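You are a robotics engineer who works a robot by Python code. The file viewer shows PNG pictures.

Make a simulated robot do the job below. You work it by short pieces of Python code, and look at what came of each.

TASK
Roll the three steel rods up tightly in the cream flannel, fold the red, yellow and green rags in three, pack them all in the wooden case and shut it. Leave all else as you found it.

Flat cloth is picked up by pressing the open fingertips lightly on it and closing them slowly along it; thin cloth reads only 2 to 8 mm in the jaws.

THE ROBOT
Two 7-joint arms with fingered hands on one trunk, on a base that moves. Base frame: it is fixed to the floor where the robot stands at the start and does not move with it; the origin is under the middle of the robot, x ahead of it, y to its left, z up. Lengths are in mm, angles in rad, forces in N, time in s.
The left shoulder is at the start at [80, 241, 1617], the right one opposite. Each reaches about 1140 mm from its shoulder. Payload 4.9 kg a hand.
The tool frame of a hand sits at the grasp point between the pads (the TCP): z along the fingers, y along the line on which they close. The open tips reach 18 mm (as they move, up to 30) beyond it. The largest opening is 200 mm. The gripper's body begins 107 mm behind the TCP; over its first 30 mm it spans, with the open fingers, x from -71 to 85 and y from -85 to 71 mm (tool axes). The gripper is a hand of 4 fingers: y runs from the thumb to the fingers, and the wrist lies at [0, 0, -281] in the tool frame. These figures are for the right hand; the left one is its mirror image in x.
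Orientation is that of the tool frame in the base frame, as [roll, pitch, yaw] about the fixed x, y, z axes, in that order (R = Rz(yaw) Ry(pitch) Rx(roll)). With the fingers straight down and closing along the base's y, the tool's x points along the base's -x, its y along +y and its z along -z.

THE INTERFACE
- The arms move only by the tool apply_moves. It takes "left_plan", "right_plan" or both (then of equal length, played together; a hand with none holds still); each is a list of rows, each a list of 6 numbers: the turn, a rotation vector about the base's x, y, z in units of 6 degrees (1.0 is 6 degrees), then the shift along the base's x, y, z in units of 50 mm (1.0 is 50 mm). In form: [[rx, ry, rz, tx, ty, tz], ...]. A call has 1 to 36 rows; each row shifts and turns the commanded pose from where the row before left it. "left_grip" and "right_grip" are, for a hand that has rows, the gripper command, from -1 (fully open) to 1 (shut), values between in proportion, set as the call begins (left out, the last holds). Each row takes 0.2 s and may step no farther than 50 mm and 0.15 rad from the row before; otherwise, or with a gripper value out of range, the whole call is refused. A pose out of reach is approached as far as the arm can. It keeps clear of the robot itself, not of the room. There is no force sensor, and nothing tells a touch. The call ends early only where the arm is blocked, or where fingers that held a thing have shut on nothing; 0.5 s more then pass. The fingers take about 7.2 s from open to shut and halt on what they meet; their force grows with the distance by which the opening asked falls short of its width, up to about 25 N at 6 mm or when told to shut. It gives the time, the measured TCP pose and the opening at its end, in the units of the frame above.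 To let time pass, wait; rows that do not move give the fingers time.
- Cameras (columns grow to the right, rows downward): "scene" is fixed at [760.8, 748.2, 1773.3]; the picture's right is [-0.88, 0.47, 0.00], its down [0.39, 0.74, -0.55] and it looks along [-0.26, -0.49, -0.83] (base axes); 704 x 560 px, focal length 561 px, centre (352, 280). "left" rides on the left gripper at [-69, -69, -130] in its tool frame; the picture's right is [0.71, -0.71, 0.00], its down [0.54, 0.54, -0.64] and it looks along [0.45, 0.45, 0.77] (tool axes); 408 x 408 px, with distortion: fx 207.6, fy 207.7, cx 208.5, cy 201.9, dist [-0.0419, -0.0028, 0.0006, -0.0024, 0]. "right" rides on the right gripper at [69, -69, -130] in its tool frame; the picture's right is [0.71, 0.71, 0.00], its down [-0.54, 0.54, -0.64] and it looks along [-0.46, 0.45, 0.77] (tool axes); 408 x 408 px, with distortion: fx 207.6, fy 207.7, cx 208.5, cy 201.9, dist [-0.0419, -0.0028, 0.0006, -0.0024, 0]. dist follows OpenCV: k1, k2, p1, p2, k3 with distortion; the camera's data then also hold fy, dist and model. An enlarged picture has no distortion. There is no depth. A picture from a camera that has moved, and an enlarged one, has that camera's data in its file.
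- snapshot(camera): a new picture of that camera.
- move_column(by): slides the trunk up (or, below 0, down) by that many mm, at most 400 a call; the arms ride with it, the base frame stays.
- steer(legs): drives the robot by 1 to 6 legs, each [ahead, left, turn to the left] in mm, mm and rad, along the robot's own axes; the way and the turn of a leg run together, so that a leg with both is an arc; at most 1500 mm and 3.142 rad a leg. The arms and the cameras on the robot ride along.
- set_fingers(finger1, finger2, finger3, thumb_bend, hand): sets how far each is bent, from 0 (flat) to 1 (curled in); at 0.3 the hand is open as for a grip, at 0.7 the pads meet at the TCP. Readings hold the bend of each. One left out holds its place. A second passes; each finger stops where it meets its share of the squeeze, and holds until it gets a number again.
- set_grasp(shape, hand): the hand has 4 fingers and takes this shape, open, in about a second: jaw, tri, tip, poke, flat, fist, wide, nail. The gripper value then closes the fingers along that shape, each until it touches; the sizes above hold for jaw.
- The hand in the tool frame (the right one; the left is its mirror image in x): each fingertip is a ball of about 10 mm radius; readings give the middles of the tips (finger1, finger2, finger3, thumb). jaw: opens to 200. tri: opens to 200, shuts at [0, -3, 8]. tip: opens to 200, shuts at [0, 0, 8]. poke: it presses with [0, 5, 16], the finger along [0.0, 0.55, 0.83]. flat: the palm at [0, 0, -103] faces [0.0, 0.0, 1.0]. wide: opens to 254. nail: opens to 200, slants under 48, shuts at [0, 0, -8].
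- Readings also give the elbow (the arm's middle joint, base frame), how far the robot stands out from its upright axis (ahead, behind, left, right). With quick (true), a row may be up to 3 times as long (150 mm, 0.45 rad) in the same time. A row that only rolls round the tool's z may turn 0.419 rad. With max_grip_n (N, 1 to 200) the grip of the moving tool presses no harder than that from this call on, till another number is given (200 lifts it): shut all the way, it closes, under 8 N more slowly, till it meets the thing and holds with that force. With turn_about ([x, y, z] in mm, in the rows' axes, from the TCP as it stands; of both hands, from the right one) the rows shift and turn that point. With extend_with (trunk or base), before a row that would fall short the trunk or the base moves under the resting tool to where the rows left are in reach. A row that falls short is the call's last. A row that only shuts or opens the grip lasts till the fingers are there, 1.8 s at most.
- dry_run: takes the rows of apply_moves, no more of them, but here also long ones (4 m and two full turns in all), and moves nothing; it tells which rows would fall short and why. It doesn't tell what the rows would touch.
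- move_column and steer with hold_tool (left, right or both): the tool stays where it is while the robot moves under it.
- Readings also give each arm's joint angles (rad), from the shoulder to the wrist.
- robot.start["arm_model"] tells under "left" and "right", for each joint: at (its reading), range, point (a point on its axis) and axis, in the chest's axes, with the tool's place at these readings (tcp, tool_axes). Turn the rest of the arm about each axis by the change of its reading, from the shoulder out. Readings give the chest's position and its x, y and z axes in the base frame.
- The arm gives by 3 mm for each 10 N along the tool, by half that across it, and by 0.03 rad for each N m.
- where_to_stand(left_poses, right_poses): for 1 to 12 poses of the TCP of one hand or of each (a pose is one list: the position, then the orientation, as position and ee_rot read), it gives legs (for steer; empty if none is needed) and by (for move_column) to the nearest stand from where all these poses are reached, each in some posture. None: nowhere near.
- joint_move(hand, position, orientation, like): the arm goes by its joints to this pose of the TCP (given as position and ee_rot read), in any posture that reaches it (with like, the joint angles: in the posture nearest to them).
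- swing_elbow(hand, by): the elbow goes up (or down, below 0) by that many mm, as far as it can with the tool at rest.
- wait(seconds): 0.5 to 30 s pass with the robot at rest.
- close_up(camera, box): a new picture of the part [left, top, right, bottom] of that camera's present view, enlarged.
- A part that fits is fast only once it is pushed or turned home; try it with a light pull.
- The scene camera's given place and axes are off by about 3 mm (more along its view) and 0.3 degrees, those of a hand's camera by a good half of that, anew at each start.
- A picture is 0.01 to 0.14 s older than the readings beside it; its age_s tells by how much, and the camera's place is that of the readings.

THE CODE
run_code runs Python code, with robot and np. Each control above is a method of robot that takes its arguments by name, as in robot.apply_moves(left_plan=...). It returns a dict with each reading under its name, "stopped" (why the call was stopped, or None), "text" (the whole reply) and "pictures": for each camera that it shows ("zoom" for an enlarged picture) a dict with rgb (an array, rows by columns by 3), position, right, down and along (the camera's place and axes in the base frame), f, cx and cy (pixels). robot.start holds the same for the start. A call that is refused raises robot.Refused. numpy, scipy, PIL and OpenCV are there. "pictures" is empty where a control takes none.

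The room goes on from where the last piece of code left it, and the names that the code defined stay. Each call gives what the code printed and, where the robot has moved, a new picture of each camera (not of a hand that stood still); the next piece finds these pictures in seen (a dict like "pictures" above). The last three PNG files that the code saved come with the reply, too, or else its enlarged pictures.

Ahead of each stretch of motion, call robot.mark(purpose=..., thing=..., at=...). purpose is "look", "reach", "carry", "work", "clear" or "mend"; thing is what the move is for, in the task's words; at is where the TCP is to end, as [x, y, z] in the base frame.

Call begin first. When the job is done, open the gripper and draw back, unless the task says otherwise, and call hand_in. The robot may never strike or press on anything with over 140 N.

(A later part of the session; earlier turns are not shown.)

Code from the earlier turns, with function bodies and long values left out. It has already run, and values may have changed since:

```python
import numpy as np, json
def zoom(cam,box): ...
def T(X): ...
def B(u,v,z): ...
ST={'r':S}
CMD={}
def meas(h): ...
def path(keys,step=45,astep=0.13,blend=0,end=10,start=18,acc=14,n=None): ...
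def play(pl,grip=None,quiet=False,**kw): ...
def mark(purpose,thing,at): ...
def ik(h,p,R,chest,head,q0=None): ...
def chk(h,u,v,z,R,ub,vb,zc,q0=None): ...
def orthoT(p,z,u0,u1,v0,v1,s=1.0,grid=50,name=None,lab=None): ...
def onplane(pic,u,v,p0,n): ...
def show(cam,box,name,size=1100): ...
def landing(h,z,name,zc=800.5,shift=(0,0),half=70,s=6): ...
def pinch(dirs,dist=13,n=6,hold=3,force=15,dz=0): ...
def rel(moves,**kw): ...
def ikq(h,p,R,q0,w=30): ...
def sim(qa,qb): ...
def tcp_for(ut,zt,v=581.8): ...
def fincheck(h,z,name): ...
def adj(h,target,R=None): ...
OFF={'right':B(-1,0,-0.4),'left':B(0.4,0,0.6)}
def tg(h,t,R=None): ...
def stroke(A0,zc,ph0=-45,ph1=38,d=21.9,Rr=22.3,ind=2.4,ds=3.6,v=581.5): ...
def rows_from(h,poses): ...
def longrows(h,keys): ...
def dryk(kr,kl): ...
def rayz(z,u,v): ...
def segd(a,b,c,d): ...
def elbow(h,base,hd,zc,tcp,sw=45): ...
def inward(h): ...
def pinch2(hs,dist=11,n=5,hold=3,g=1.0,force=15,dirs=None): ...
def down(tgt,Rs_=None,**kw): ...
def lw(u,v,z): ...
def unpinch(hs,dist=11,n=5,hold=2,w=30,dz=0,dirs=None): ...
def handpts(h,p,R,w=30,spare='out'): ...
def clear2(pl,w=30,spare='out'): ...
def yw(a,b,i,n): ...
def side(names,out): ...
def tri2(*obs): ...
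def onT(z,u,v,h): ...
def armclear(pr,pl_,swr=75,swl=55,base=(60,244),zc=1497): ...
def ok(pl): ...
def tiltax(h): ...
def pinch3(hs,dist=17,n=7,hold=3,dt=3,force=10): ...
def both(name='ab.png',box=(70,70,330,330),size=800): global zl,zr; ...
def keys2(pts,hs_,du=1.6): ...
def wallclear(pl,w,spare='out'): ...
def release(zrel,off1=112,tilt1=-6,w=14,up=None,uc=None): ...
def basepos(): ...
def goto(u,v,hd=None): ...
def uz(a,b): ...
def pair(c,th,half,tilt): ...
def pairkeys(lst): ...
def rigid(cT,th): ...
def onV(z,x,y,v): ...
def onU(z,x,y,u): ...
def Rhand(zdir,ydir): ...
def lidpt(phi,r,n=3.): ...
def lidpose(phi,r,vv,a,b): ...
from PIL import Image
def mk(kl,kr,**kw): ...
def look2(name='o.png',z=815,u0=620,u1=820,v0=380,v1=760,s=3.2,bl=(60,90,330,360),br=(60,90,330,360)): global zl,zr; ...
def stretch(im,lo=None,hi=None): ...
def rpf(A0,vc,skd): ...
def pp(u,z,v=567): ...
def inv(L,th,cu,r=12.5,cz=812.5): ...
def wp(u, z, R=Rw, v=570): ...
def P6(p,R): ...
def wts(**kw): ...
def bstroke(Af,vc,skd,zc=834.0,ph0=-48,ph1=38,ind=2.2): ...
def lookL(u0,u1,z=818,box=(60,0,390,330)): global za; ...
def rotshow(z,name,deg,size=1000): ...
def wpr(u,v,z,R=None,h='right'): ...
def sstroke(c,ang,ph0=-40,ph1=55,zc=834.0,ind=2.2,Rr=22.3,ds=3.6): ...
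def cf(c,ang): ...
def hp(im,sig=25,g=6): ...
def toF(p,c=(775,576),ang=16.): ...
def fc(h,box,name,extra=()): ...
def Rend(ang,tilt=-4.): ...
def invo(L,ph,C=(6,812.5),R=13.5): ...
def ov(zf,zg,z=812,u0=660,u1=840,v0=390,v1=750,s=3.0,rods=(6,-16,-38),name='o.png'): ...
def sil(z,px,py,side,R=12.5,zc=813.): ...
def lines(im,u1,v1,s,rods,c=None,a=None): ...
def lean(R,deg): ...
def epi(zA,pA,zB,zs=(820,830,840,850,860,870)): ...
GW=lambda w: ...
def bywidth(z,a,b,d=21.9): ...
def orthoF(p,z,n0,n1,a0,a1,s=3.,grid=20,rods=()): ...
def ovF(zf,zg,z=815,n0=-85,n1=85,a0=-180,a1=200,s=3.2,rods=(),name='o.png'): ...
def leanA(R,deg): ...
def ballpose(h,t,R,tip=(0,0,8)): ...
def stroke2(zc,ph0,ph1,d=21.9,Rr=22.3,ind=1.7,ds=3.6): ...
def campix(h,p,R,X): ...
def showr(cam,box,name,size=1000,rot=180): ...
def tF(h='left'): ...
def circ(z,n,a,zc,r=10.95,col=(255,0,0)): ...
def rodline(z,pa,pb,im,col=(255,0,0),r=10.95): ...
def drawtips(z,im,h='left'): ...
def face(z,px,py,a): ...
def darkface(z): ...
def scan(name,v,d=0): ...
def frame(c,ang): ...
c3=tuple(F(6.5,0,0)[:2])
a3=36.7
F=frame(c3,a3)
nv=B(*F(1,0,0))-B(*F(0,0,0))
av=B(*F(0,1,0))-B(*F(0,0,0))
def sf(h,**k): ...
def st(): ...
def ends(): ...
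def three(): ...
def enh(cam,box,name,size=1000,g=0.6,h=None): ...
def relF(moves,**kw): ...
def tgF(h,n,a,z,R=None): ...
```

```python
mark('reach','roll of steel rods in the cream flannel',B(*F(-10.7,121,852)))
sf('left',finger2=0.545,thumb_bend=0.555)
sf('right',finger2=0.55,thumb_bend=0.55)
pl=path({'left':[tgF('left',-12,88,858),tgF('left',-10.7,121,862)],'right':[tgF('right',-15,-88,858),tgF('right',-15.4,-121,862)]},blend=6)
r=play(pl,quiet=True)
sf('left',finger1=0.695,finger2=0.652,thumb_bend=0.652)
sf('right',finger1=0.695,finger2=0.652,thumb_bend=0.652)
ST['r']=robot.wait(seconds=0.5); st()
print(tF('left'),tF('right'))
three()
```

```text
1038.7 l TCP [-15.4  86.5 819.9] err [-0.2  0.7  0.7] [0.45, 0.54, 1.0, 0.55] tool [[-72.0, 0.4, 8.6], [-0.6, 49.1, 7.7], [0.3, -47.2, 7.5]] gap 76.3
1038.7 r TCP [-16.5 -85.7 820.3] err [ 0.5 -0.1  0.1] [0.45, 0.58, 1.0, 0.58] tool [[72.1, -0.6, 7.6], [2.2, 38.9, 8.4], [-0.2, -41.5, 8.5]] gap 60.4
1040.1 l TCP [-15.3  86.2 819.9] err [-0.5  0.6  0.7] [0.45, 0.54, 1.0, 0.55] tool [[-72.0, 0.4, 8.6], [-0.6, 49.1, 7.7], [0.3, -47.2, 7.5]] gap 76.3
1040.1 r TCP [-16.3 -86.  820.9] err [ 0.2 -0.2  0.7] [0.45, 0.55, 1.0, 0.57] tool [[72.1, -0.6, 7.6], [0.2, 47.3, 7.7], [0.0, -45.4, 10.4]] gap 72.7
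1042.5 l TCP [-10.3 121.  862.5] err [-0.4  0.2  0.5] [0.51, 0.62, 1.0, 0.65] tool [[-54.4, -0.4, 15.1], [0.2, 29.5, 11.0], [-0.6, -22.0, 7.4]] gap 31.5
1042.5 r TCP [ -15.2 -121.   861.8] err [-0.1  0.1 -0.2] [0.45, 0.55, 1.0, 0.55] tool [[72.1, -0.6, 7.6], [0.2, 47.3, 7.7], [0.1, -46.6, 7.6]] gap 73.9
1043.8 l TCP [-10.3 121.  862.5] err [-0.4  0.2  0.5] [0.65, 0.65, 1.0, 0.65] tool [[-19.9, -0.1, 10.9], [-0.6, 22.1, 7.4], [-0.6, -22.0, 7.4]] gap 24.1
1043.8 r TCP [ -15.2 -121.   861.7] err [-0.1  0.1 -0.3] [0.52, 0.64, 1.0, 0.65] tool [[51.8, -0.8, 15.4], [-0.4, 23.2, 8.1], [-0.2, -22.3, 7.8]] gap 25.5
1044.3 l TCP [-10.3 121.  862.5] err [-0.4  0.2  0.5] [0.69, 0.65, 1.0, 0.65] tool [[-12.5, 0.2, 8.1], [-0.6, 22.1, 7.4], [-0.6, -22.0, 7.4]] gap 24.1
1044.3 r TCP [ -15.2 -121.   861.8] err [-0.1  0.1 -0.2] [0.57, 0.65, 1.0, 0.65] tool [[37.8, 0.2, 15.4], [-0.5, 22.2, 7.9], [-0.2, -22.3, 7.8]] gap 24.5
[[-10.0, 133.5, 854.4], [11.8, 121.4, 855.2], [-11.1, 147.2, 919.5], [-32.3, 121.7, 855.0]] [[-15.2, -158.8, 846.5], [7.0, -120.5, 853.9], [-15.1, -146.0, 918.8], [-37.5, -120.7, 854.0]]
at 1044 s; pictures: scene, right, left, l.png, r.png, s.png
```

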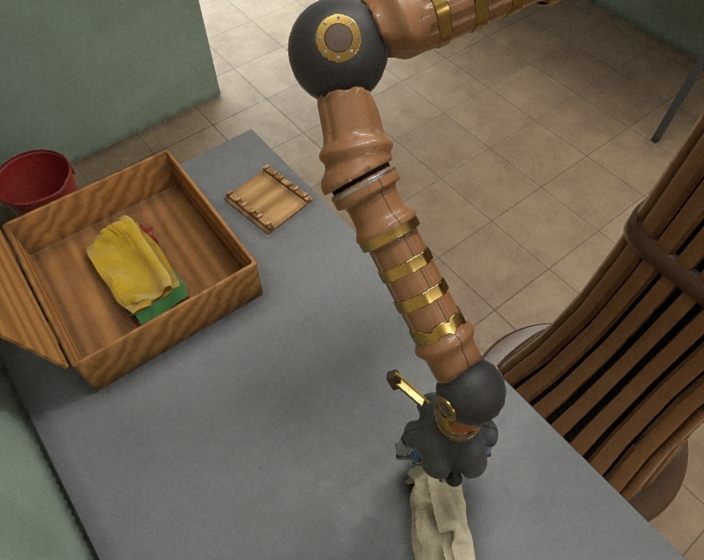

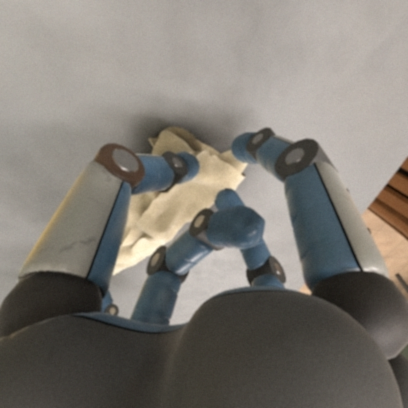

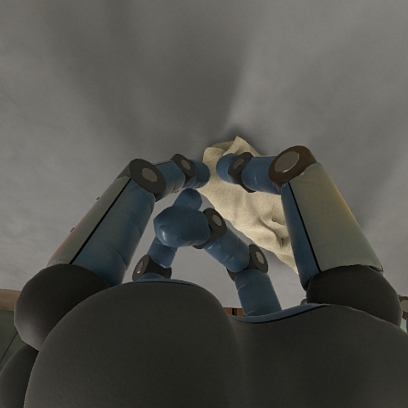

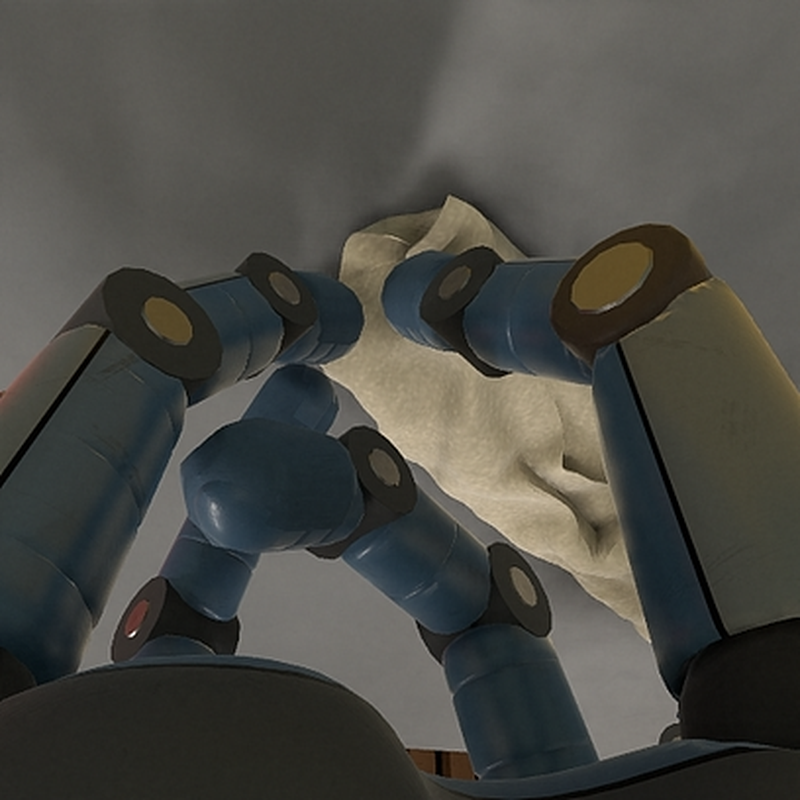

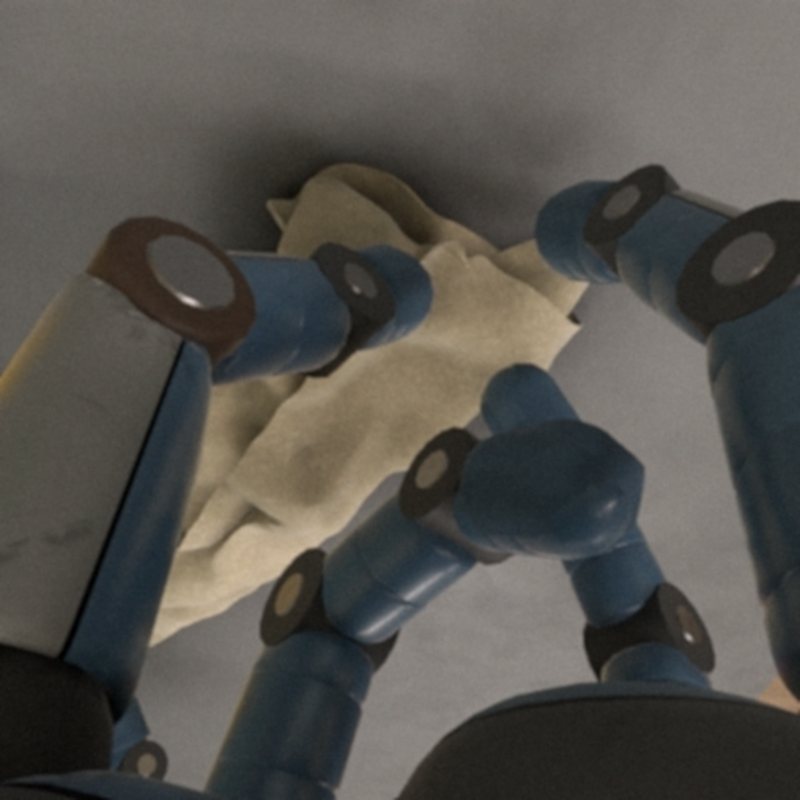

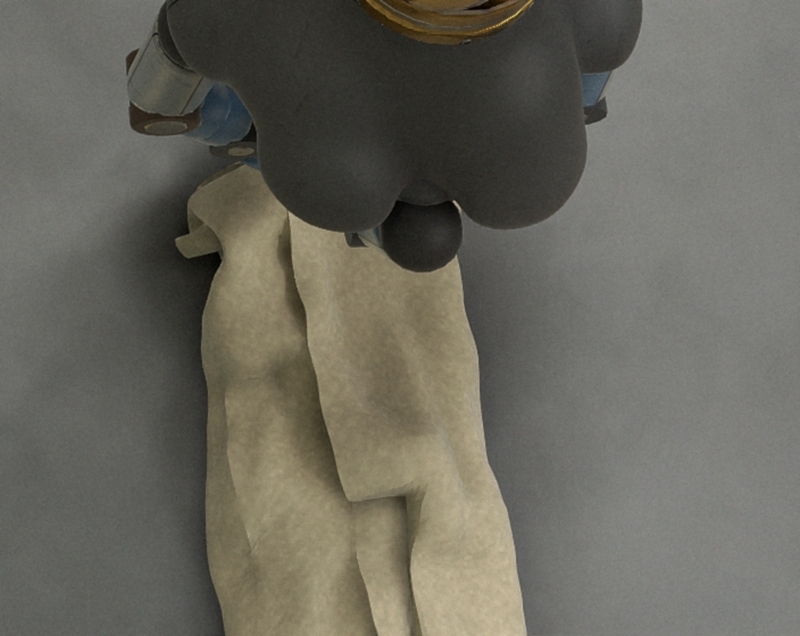

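```python
ST['r']=robot.wait(seconds=0.5); st()
print(tF('left'),tF('right'))
zl=zoom('left',[150,100,350,300]); zr=zoom('right',[70,100,270,300]); zs=zoom('scene',[390,440,510,560])
ims=[orthoF(z,818,-80,70,-170,170,3.4,rods=[(-35,-100,100),(-13,-100,100),(9,-100,100)]) for z in (zs,zl,zr)]
im=Image.new('RGB',(ims[0].size[0],ims[0].size[1]*3))
for i,x in enumerate(ims): im.paste(x,(0,i*ims[0].size[1]))
im.save('o.png')
```

```text
1044.8 l TCP [-10.3 121.  862.5] err [-0.4  0.2  0.5] [0.69, 0.65, 1.0, 0.66] tool [[-12.5, 0.2, 8.1], [-0.6, 22.1, 7.4], [-0.6, -22.0, 7.4]] gap 24.1
1044.8 r TCP [ -15.2 -121.   861.8] err [-0.1  0.1 -0.2] [0.64, 0.65, 1.0, 0.65] tool [[21.7, 0.0, 12.1], [-0.5, 22.2, 7.9], [-0.2, -22.3, 7.8]] gap 24.5
[[-10.0, 133.5, 854.4], [11.8, 121.4, 855.2], [-11.1, 147.2, 919.5], [-32.3, 121.7, 855.0]] [[-15.3, -142.7, 849.7], [7.0, -120.5, 853.9], [-15.1, -146.0, 918.8], [-37.5, -120.7, 854.0]]
at 1045 s; pictures: scene, right, o.png
```

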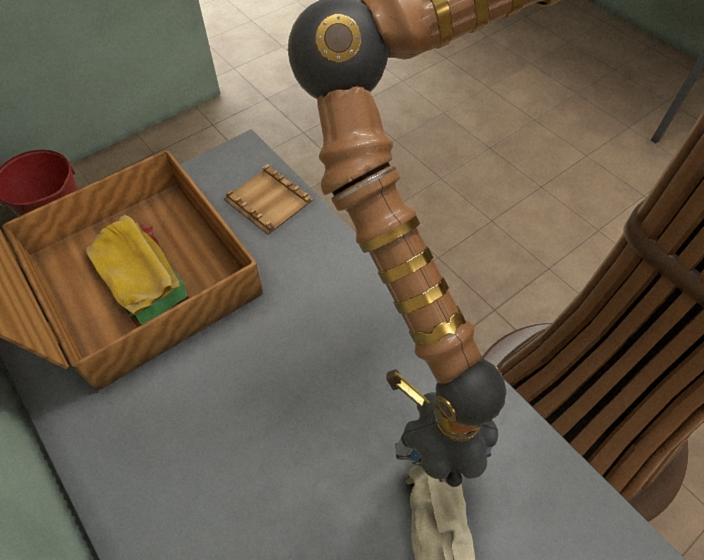

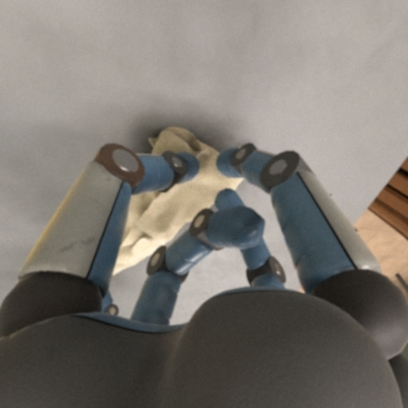

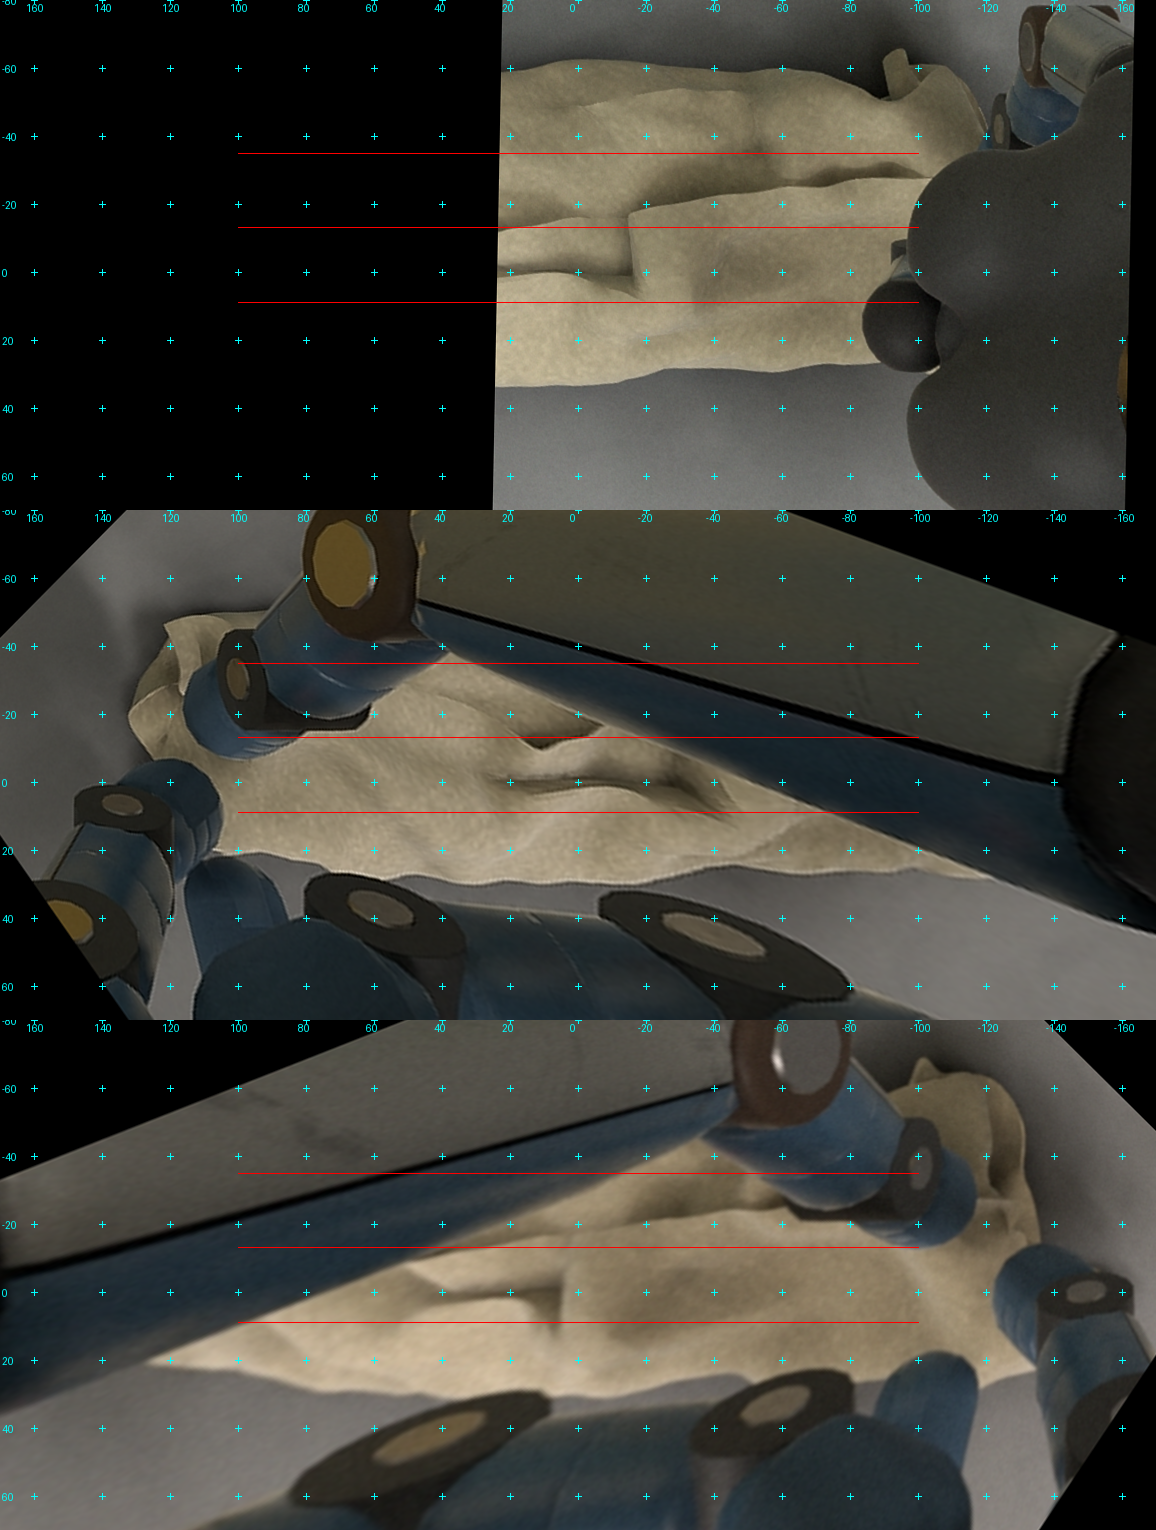

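```python
mark('reach','roll of steel rods in the cream flannel',B(*F(-11.5,121,822)))
r=play(path({'left':[tgF('left',-11.5,121,836)],'right':[tgF('right',-16.5,-121,836)]},n=3),quiet=True); st()
e=[T(meas(h)[0]-CMD[h][0]-OFF[h])[2] for h in ('left','right')]
if max(e)<1.5:
    r=play(path({'left':[tgF('left',-11.5,121,821.5)],'right':[tgF('right',-16.5,-121,822)]},n=3),quiet=True); st()
print(tF('left'),tF('right'))
three()
```

```text
1045.8 l TCP [-10.9 121.1 835.9] err [-0.4  0.4 -0.1] [0.69, 0.65, 1.0, 0.66] tool [[-12.5, 0.2, 8.1], [-0.6, 22.1, 7.4], [-0.6, -22.0, 7.4]] gap 24.1
1045.8 r TCP [ -16.8 -121.   834.9] err [ 0.2 -0.1 -1.1] [0.69, 0.65, 1.0, 0.65] tool [[12.4, 0.2, 8.0], [-0.5, 22.2, 7.9], [-0.2, -22.3, 7.8]] gap 24.5
1046.7 l TCP [-11.  121.4 821.7] err [-0.2  0.7  0.2] [0.69, 0.65, 1.0, 0.66] tool [[-12.5, 0.2, 8.1], [-0.6, 22.1, 7.4], [-0.6, -22.0, 7.4]] gap 24.1
1046.7 r TCP [ -16.4 -120.8  821.7] err [ 0.   0.2 -0.3] [0.69, 0.65, 1.0, 0.65] tool [[12.4, 0.2, 8.0], [-0.5, 22.2, 7.9], [-0.2, -22.3, 7.8]] gap 24.5
[[-10.7, 133.9, 813.6], [11.2, 121.9, 814.4], [-11.7, 147.7, 878.6], [-32.9, 122.1, 814.2]] [[-16.2, -133.2, 813.7], [5.8, -120.4, 813.8], [-16.3, -145.9, 878.7], [-38.7, -120.6, 813.9]]
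at 1047 s; pictures: scene, right, left, l.png, r.png, s.png
```

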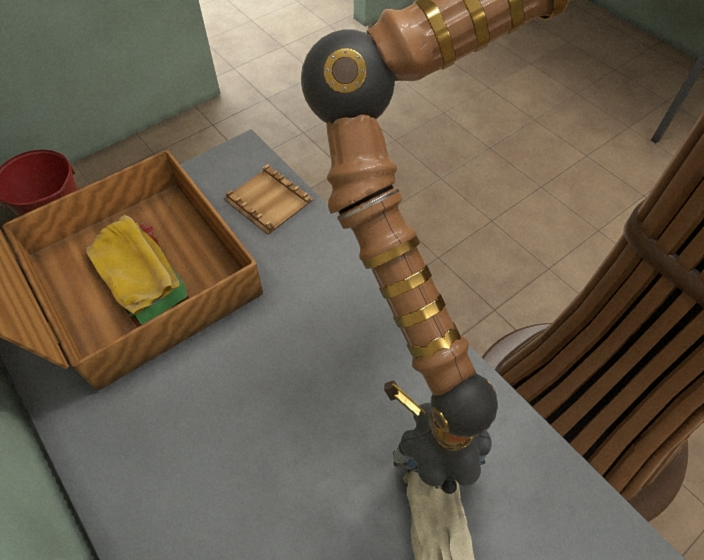

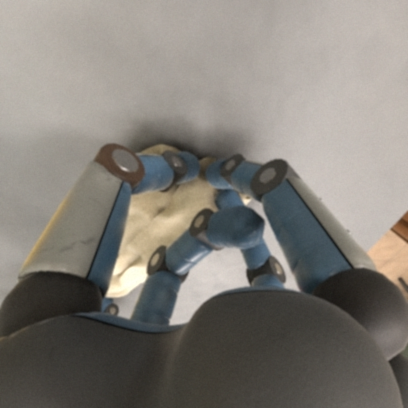

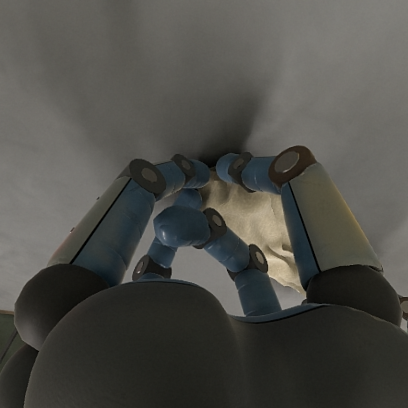

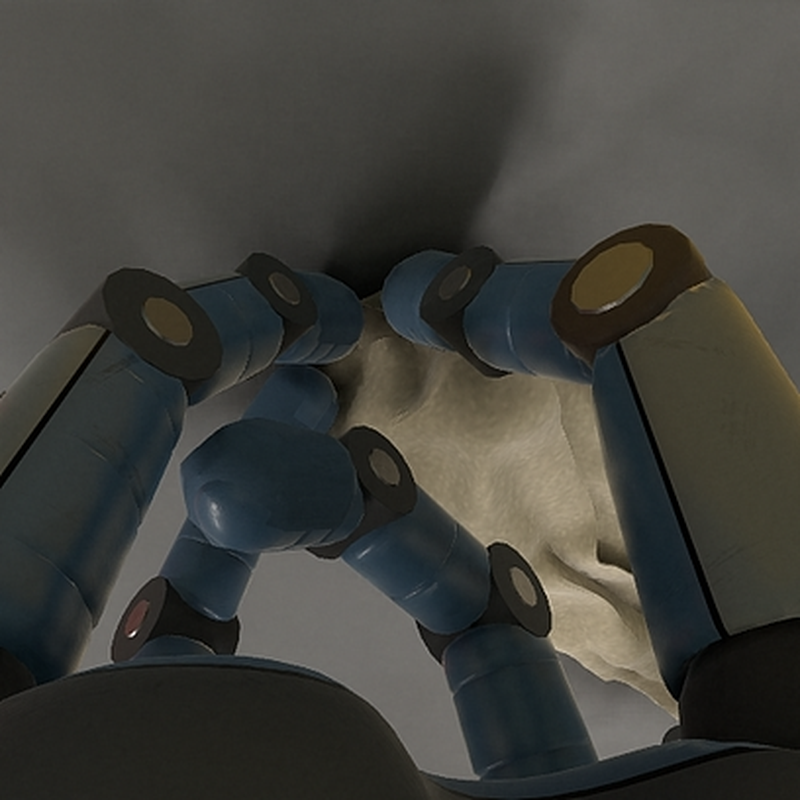

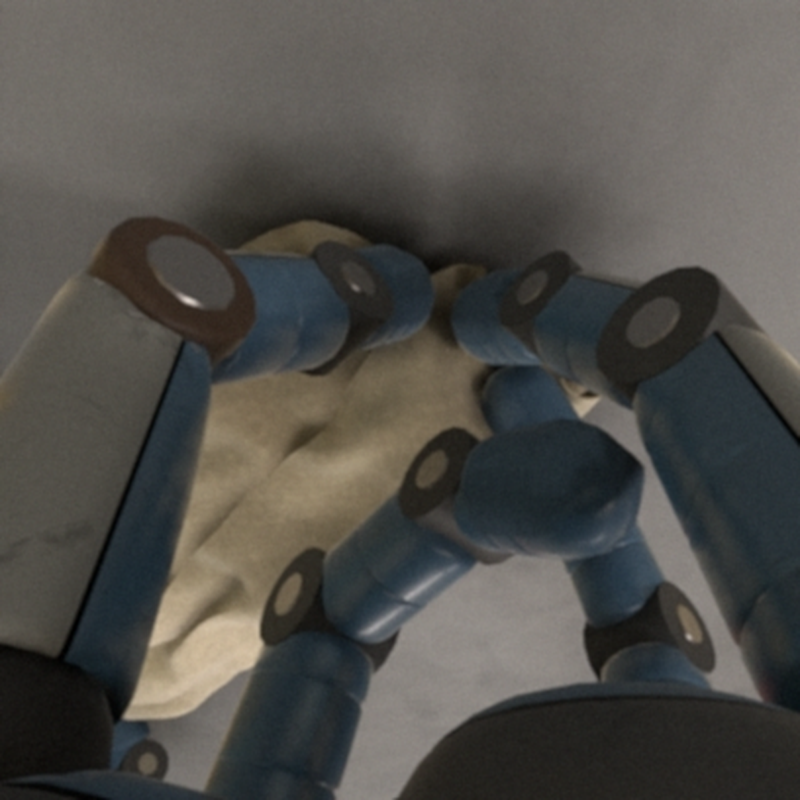

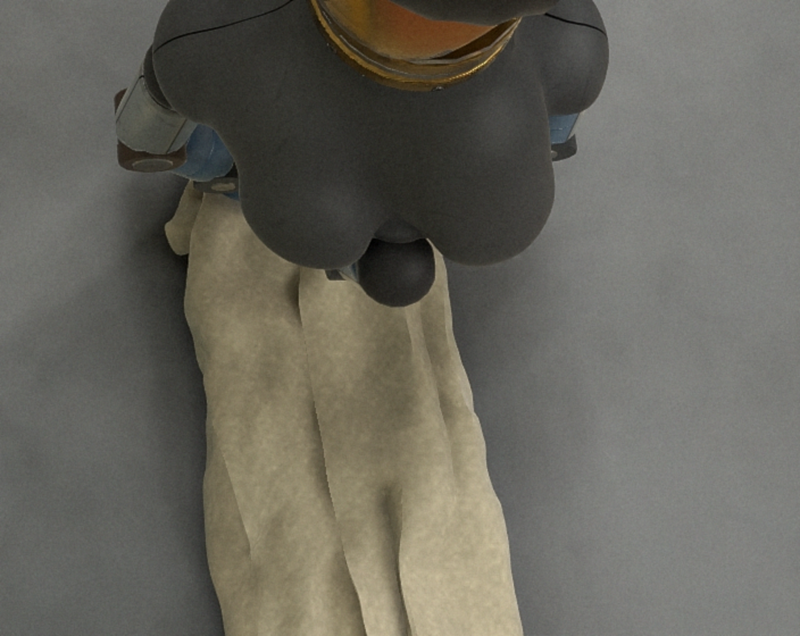

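```python
def st2():
    r=ST['r']; out=[]
    for h in ('left','right'):
        p=T(meas(h)[0]); e=meas(h)[0]-CMD[h][0]-OFF[h]; rv=(meas(h)[1]*CMD[h][1].inv()).as_rotvec()
        t=tF(h)
        print('%.1f'%r['t'],h[0],'TCP',np.r_[toF(p,c3,a3),p[2]].round(1),'err n,a,z',np.round([e@nv,e@av,e[2]],1),'rot',np.degrees([rv@nv,rv@av,rv[2]]).round(1),'tool',[r[h+'_fingertips'][i] for i in (3,0,1)])
        out.append(np.array([t[3],t[0],t[1]]))
    print('   L,M,R tips left',out[0].tolist(),'right',out[1].tolist(),'dist',np.linalg.norm(out[0]-out[1],axis=1).round(1))
for a in (111,107):
    r=play(path({'left':[tgF('left',-11.7,a,821.7)],'right':[tgF('right',-16.3,-a,822.3)]},n=3 if a==111 else 2),quiet=True); st2()
three()
```

```text
1047.7 l TCP [-11.3 111.4 822.1] err n,a,z [0.4 0.4 0.4] rot [0.  0.2 0.3] tool [[-0.6, -22.0, 7.4], [-12.5, 0.2, 8.1], [-0.6, 22.1, 7.4]]
1047.7 r TCP [ -16.5 -111.3  821.8] err n,a,z [-0.2 -0.3 -0.5] rot [ 0.1 -0.1  0.2] tool [[-0.2, -22.3, 7.8], [12.4, 0.2, 8.0], [0.6, 22.5, 8.3]]
   L,M,R tips left [[-33.3, 112.1, 814.6], [-11.0, 123.9, 814.0], [10.8, 111.9, 814.8]] right [[-38.8, -111.1, 814.0], [-16.4, -123.8, 813.8], [6.0, -112.0, 813.5]] dist [223.3 247.8 224. ]
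1048.6 l TCP [-11.  110.2 821.9] err n,a,z [0.7 3.2 0.2] rot [-0.2  0.2  0.5] tool [[-0.6, -22.0, 7.4], [-12.5, 0.2, 8.1], [-0.8, 21.9, 7.6]]
1048.6 r TCP [ -16.2 -110.   821.8] err n,a,z [ 0.1 -3.  -0.5] rot [ 0.3 -0.1 -0. ] tool [[-0.2, -22.3, 7.8], [12.4, 0.2, 8.0], [1.9, 22.2, 7.6]]
   L,M,R tips left [[-33.0, 111.0, 814.4], [-10.7, 122.8, 813.9], [10.9, 110.9, 814.4]] right [[-38.5, -109.8, 814.0], [-16.0, -122.4, 813.9], [6.0, -111.9, 814.2]] dist [220.9 245.3 222.9]
at 1049 s; pictures: scene, right, left, l.png, r.png, s.png
```

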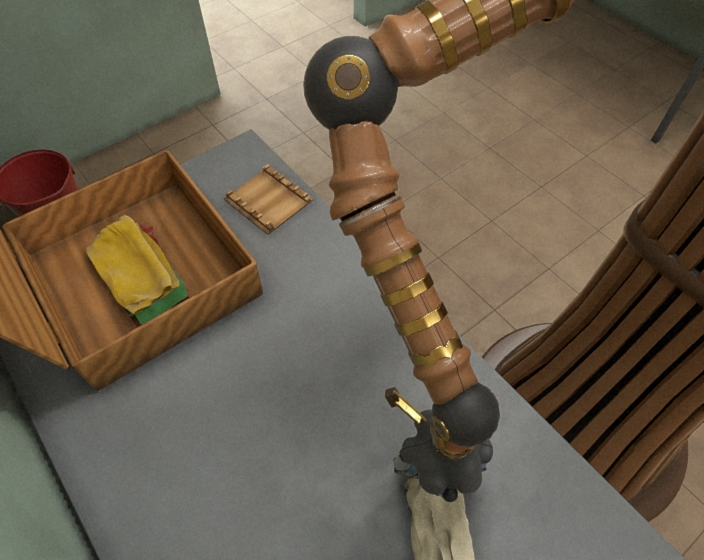

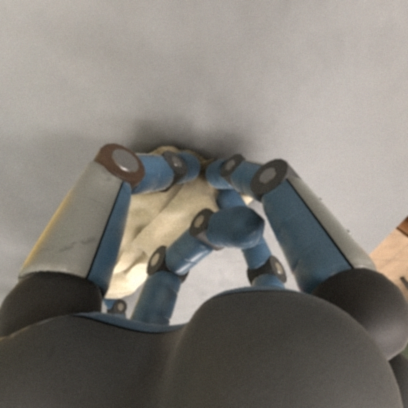

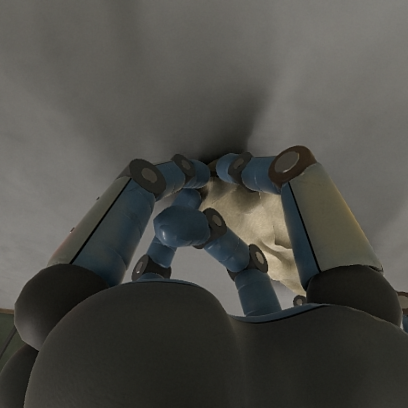

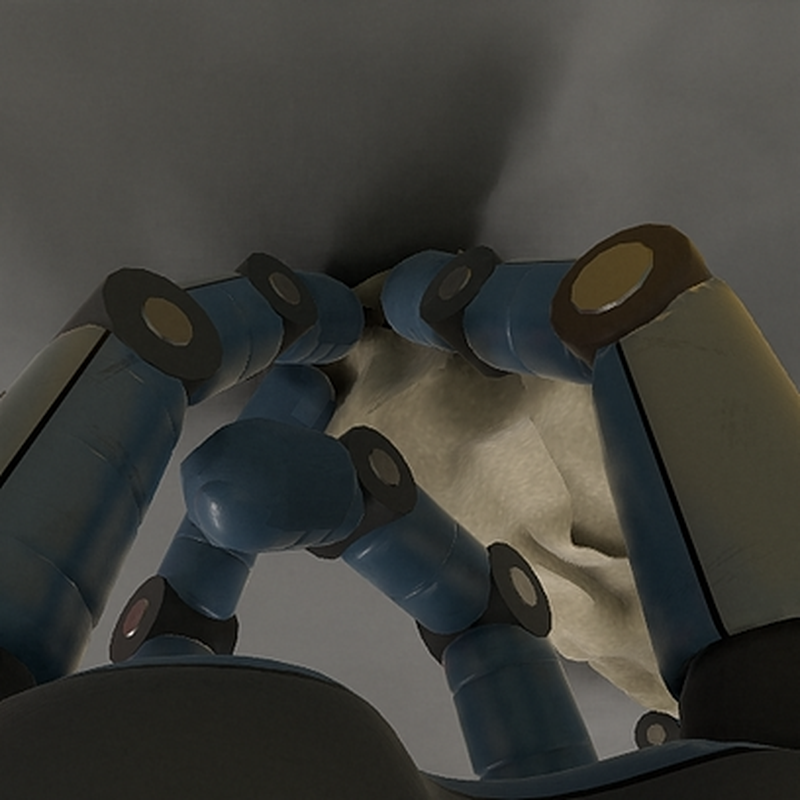

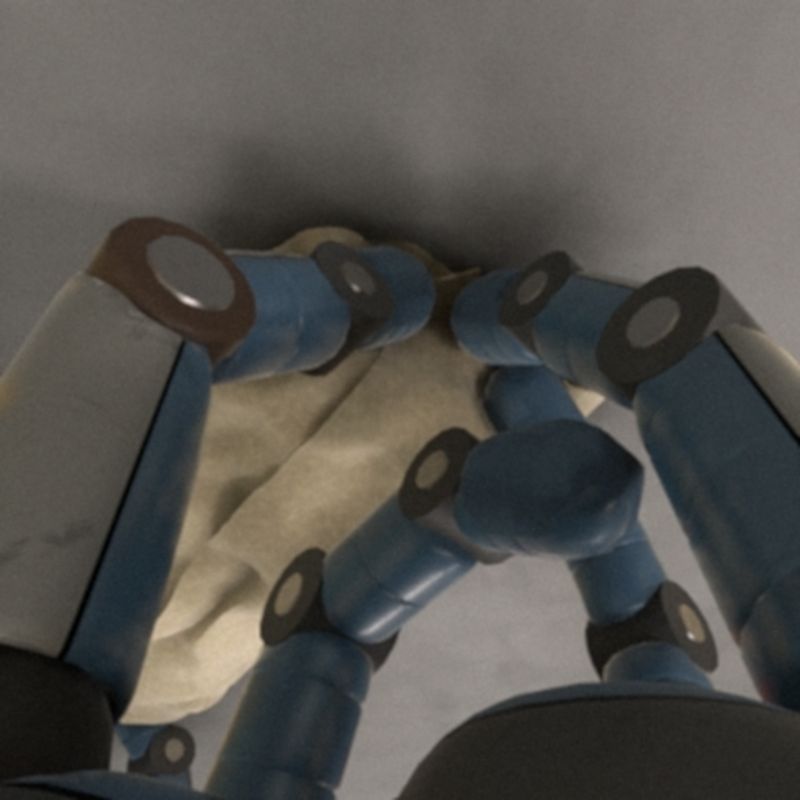

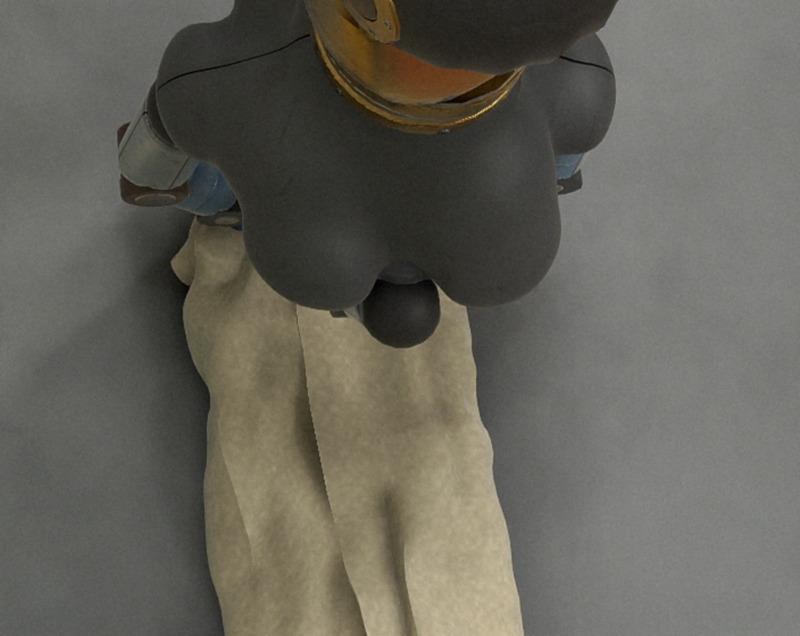

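```python
robot.set_fingers(hand='left',finger1=0.735); ST['r']=robot.set_fingers(hand='right',finger1=0.735); st2()
robot.set_fingers(hand='left',finger1=0.77); ST['r']=robot.set_fingers(hand='right',finger1=0.77); st2()
r=play(path({'left':[tgF('left',-11.7,103,821.7)],'right':[tgF('right',-16.3,-103,822.3)]},n=2),quiet=True); st2()
print(ST['r']['left_bend'],ST['r']['right_bend'])
three()
```

```text
1051.2 l TCP [-10.9 110.2 821.7] err n,a,z [0.8 3.2 0. ] rot [-0.2  0.2  0.4] tool [[-0.2, -18.1, 4.8], [-2.7, 0.2, 3.9], [-0.8, 21.9, 7.6]]
1051.2 r TCP [ -16.2 -110.   821.5] err n,a,z [ 0.1 -3.  -0.8] rot [ 0.3 -0.1 -0. ] tool [[0.3, -19.5, 6.8], [4.0, 0.1, 3.9], [1.9, 22.2, 7.6]]
   L,M,R tips left [[-29.0, 110.5, 816.8], [-10.7, 112.9, 817.8], [11.0, 110.9, 814.2]] right [[-35.7, -110.3, 814.7], [-16.1, -114.0, 817.6], [6.0, -111.9, 813.9]] dist [220.9 227.  222.9]
1054.0 l TCP [-10.9 110.2 822. ] err n,a,z [0.8 3.2 0.3] rot [-0.2  0.2  0.3] tool [[-0.2, -18.1, 4.8], [0.9, 0.0, -0.4], [-0.8, 21.9, 7.6]]
1054.0 r TCP [ -15.9 -110.   822. ] err n,a,z [ 0.4 -3.  -0.3] rot [ 0.2 -0.1  0.2] tool [[0.0, -14.3, -1.4], [0.9, 1.6, -0.4], [1.9, 22.2, 7.6]]
   L,M,R tips left [[-29.0, 110.5, 817.1], [-10.9, 109.3, 822.4], [11.0, 110.9, 814.5]] right [[-30.2, -109.9, 823.4], [-14.3, -110.9, 822.4], [6.3, -112.0, 814.4]] dist [220.5 220.2 222.9]
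1055.0 l TCP [-10.9 109.1 822.1] err n,a,z [0.8 6.1 0.4] rot [-0.4  0.2  0.4] tool [[-0.2, -18.1, 4.8], [-0.5, -0.1, -0.2], [-1.9, 21.9, 7.9]]
1055.0 r TCP [ -16.  -107.7  821.5] err n,a,z [ 0.3 -4.7 -0.8] rot [ 0.4 -0.1  0.2] tool [[-0.5, -11.8, -6.8], [2.1, 2.1, 0.0], [3.0, 21.2, 7.8]]
   L,M,R tips left [[-29.0, 109.4, 817.2], [-11.0, 109.6, 822.3], [11.0, 110.9, 814.3]] right [[-27.8, -107.1, 828.3], [-13.9, -109.8, 821.5], [5.2, -110.8, 813.7]] dist [216.8 219.4 221.8]
[0.75, 0.65, 1.0, 0.66] [0.74, 0.65, 1.0, 0.65]
at 1056 s; pictures: scene, right, left, l.png, r.png, s.png
```

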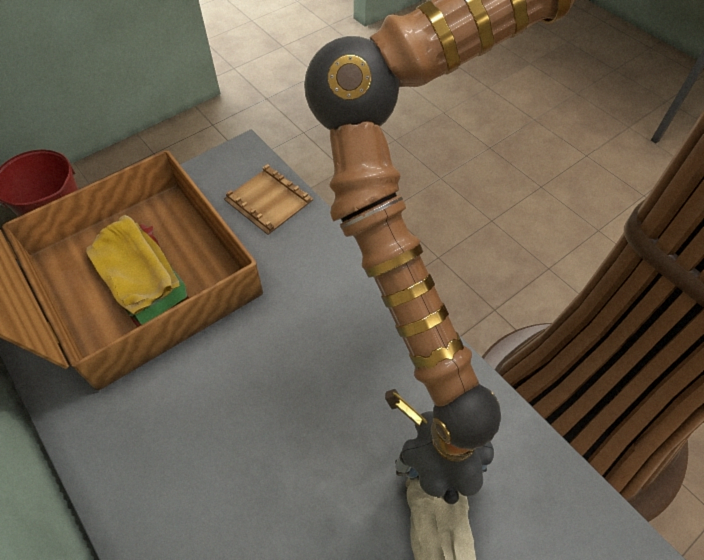

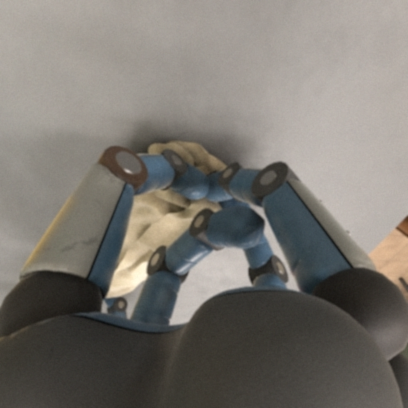

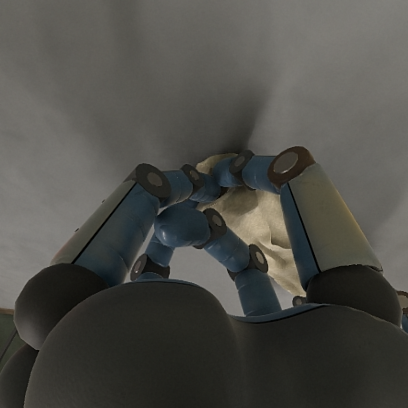

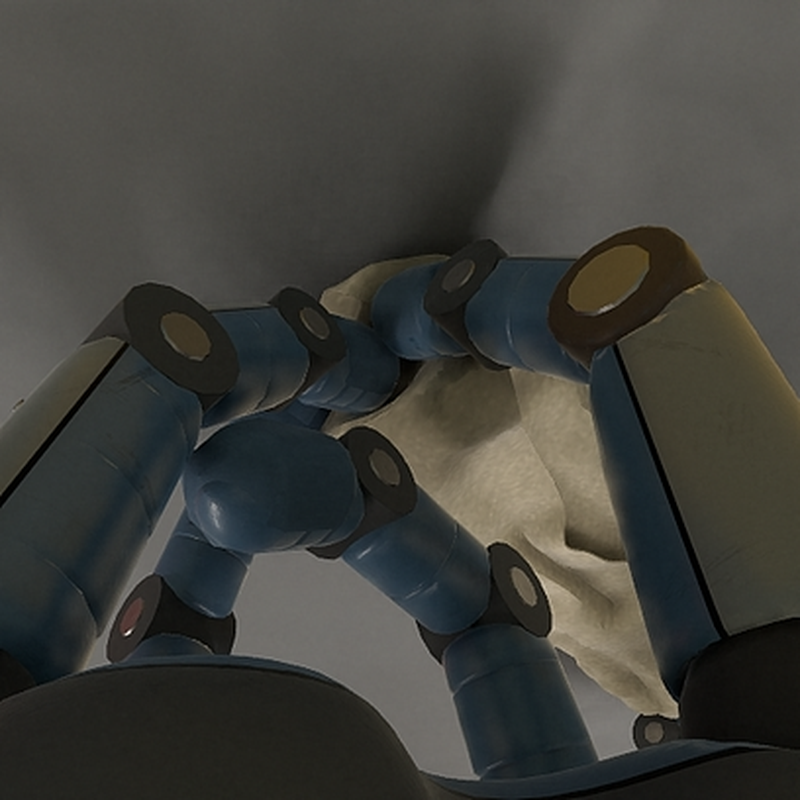

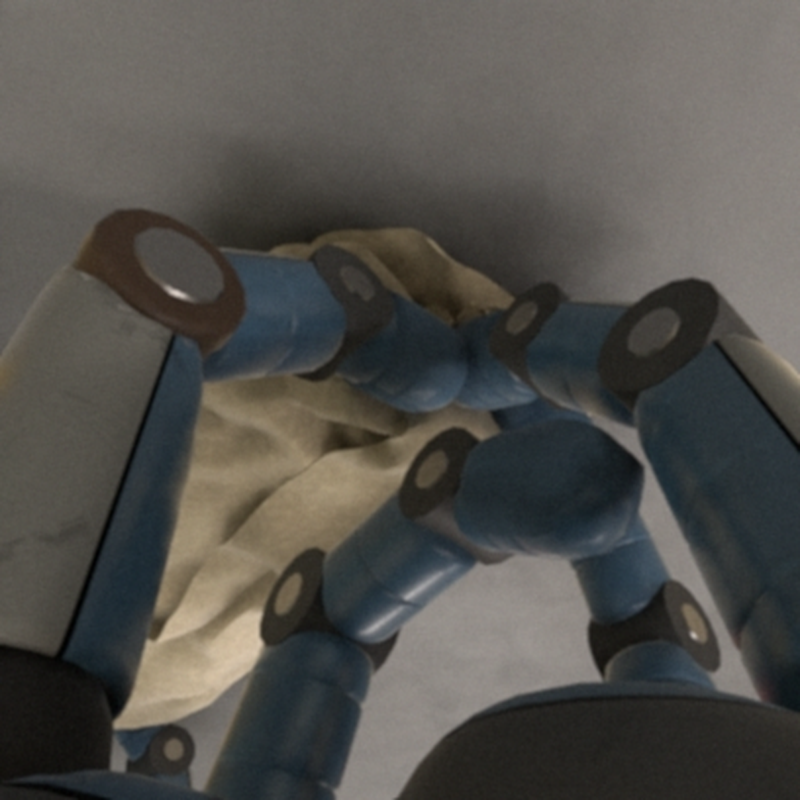

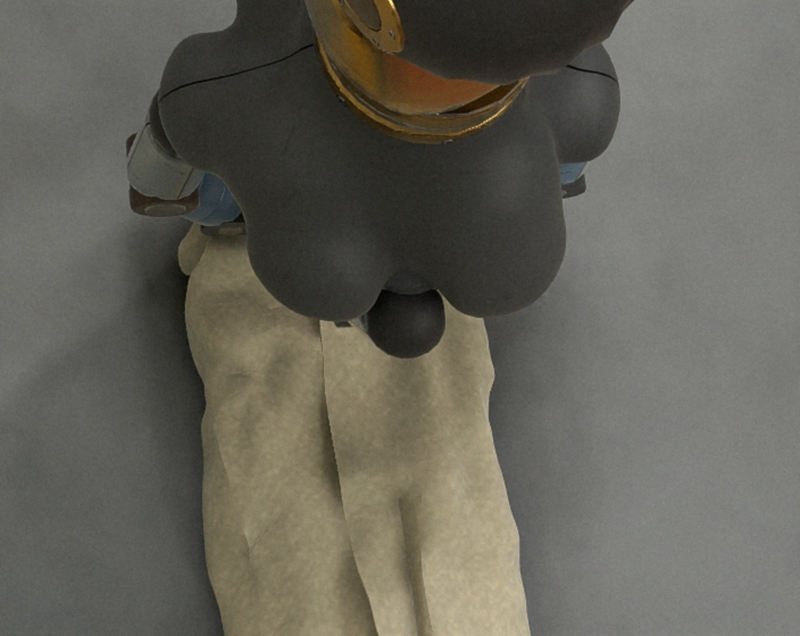

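```python
zl=show('left',[100,80,340,320],'l.png',800)
def toolpt(z,h,px,axis,val):
    p,R=meas(h); q=np.array(px)/z['k']
    d=np.array(z['along'])+(q[0]-z['cx'])/z['f']*np.array(z['right'])+(q[1]-z['cy'])/z['f']*np.array(z['down'])
    o=R.inv().apply(np.array(z['position'])-p); d=R.inv().apply(d); s=(val-o[axis])/d[axis]; return (o+s*d).round(1)
for w in (10,12,14):
    print(w,'f1 knuckle',toolpt(zl,'left',(185,335),1,-w),'dist joint',toolpt(zl,'left',(313,322),1,-w),'edge',toolpt(zl,'left',(122,300),1,-w),toolpt(zl,'left',(128,330),1,-w),'prox edge',toolpt(zl,'left',(0,440),1,-w*0.3),
      '| thumb knuckle',toolpt(zl,'left',(608,281),0,-w),toolpt(zl,'left',(458,274),0,-w),toolpt(zl,'left',(683,240),0,-w))
print(ST['r']['left_joint angles'],ST['r']['right_joint angles'])
print([j['range'] for j in robot.start['arm_model']['left']['joints']] if 'joints' in robot.start['arm_model']['left'] else robot.start['arm_model']['left'])
```

```text
10 f1 knuckle [-46.1 -10.  -45. ] dist joint [-21.5 -10.  -14.5] edge [-56.6 -10.  -47. ] [-54.  -10.  -52.1] prox edge [-60.1  -3.  -73.9] | thumb knuckle [-10.  -61.1 -47.8] [-10.  -38.7 -16.7] [-10.  -71.5 -50.1]
12 f1 knuckle [-46.8 -12.  -47.9] dist joint [-23.1 -12.  -18.4] edge [-57.  -12.  -49.8] [-54.5 -12.  -54.8] prox edge [-60.2  -3.6 -74.4] | thumb knuckle [-12.  -61.4 -50.6] [-12.  -39.7 -20.6] [-12.  -71.4 -52.9]
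14 f1 knuckle [-47.5 -14.  -50.8] dist joint [-24.6 -14.  -22.3] edge [-57.3 -14.  -52.7] [-55.  -14.  -57.4] prox edge [-60.2  -4.2 -75. ] | thumb knuckle [-14.  -61.6 -53.5] [-14.  -40.8 -24.6] [-14.  -71.3 -55.7]
[0.407, 1.33, -2.218, 1.344, 1.429, -0.901, -2.7] [0.401, 1.3, -2.238, 1.651, 1.175, -0.967, -1.038]
{'at': [-1.2617, -0.78435, 1.12347, 2.13297, 0.69586, -1.68791, 1.95669], 'range': [[-1.8675, 1.8675], [-1.15192, 2.16421], [-2.56563, 2.56563], [0.03491, 2.56563], [-2.86234, 2.86234], [-2.00713, 2.00713], [-3.00197, 3.00197]], 'point': [[74.8, 241.1, 110.7], [75.1, 241.1, 0.4], [46.6, 331.3, -94.7], [19.4, 541.2, -329.0], [154.5, 515.1, -344.5], [412.6, 410.3, -310.4], [413.0, 410.2, -380.4]], 'axis': [[-0.003, 0.0001, 1.0], [-0.9526, -0.3042, -0.0029], [0.2127, -0.6728, 0.7086], [-0.2161, -0.7396, -0.6374], [-0.9197, 0.3734, -0.1215], [-0.376, -0.9266, -0.0015], [-0.005, 0.0004, 1.0]], 'slides': [False, False, False, False, False, False, False], 'tcp': [414.1, 410.2, -591.1], 'tool_axes': [[-1.0, -0.0003, -0.005], [-0.0003, 1.0, -0.0004], [0.005, -0.0004, -1.0]]}
at 1057 s; pictures: l.png
```

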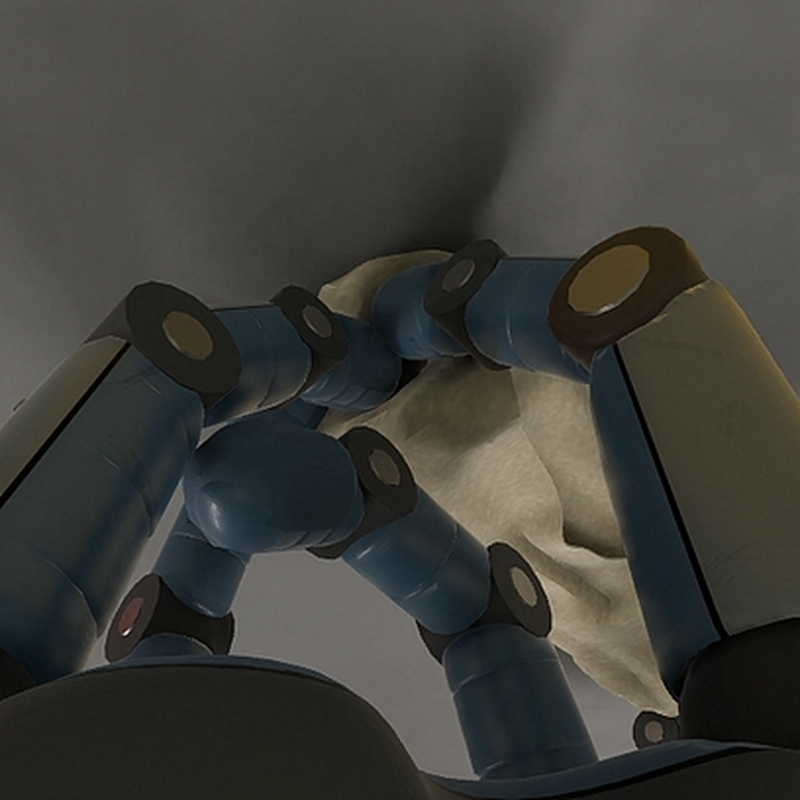

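```python
mark('mend','roll of steel rods in the cream flannel',B(*F(-11.7,115,821)))
r=play(path({'left':[tgF('left',-11.7,115.5,821.7)],'right':[tgF('right',-16.3,-115.5,822.3)]},n=3),quiet=True); st2()
robot.set_fingers(hand='right',finger1=0.76,finger2=0.651,thumb_bend=0.651)
ST['r']=robot.set_fingers(hand='left',finger1=0.76,finger2=0.651,thumb_bend=0.651); st2()
print(ST['r']['left_bend'],ST['r']['right_bend'])
three()
```

```text
1058.2 l TCP [-11.2 115.6 822.1] err n,a,z [0.5 0.1 0.4] rot [0.  0.2 0.3] tool [[-0.2, -18.1, 4.8], [4.9, 0.0, -3.6], [0.0, 22.6, 8.4]]
1058.2 r TCP [ -16.2 -115.8  821.5] err n,a,z [ 0.1 -0.3 -0.8] rot [-0.  -0.1  0.2] tool [[0.5, -13.7, -1.9], [-0.9, 2.9, -1.6], [0.0, 22.1, 8.6]]
   L,M,R tips left [[-29.3, 115.9, 817.2], [-11.2, 110.7, 825.7], [11.4, 115.5, 813.8]] right [[-29.9, -116.2, 823.4], [-13.3, -114.9, 823.1], [5.9, -115.8, 812.9]] dist [232.2 225.6 231.4]
1060.5 l TCP [-11.3 115.6 822.1] err n,a,z [0.4 0.1 0.4] rot [0.  0.2 0.3] tool [[-0.2, -18.1, 4.8], [3.2, 0.3, -2.3], [0.0, 22.6, 8.4]]
1060.5 r TCP [ -16.2 -115.8  821.5] err n,a,z [ 0.1 -0.3 -0.8] rot [0.1 0.  0.2] tool [[0.8, -13.5, -1.4], [-0.9, 2.0, -0.9], [0.0, 22.1, 8.6]]
   L,M,R tips left [[-29.4, 115.9, 817.2], [-11.0, 112.4, 824.4], [11.3, 115.5, 813.8]] right [[-29.7, -116.5, 822.9], [-14.2, -114.9, 822.4], [5.9, -115.9, 812.9]] dist [232.5 227.3 231.5]
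[0.76, 0.65, 1.0, 0.66] [0.75, 0.65, 1.0, 0.69]
at 1060 s; pictures: scene, right, left, l.png, r.png, s.png
```

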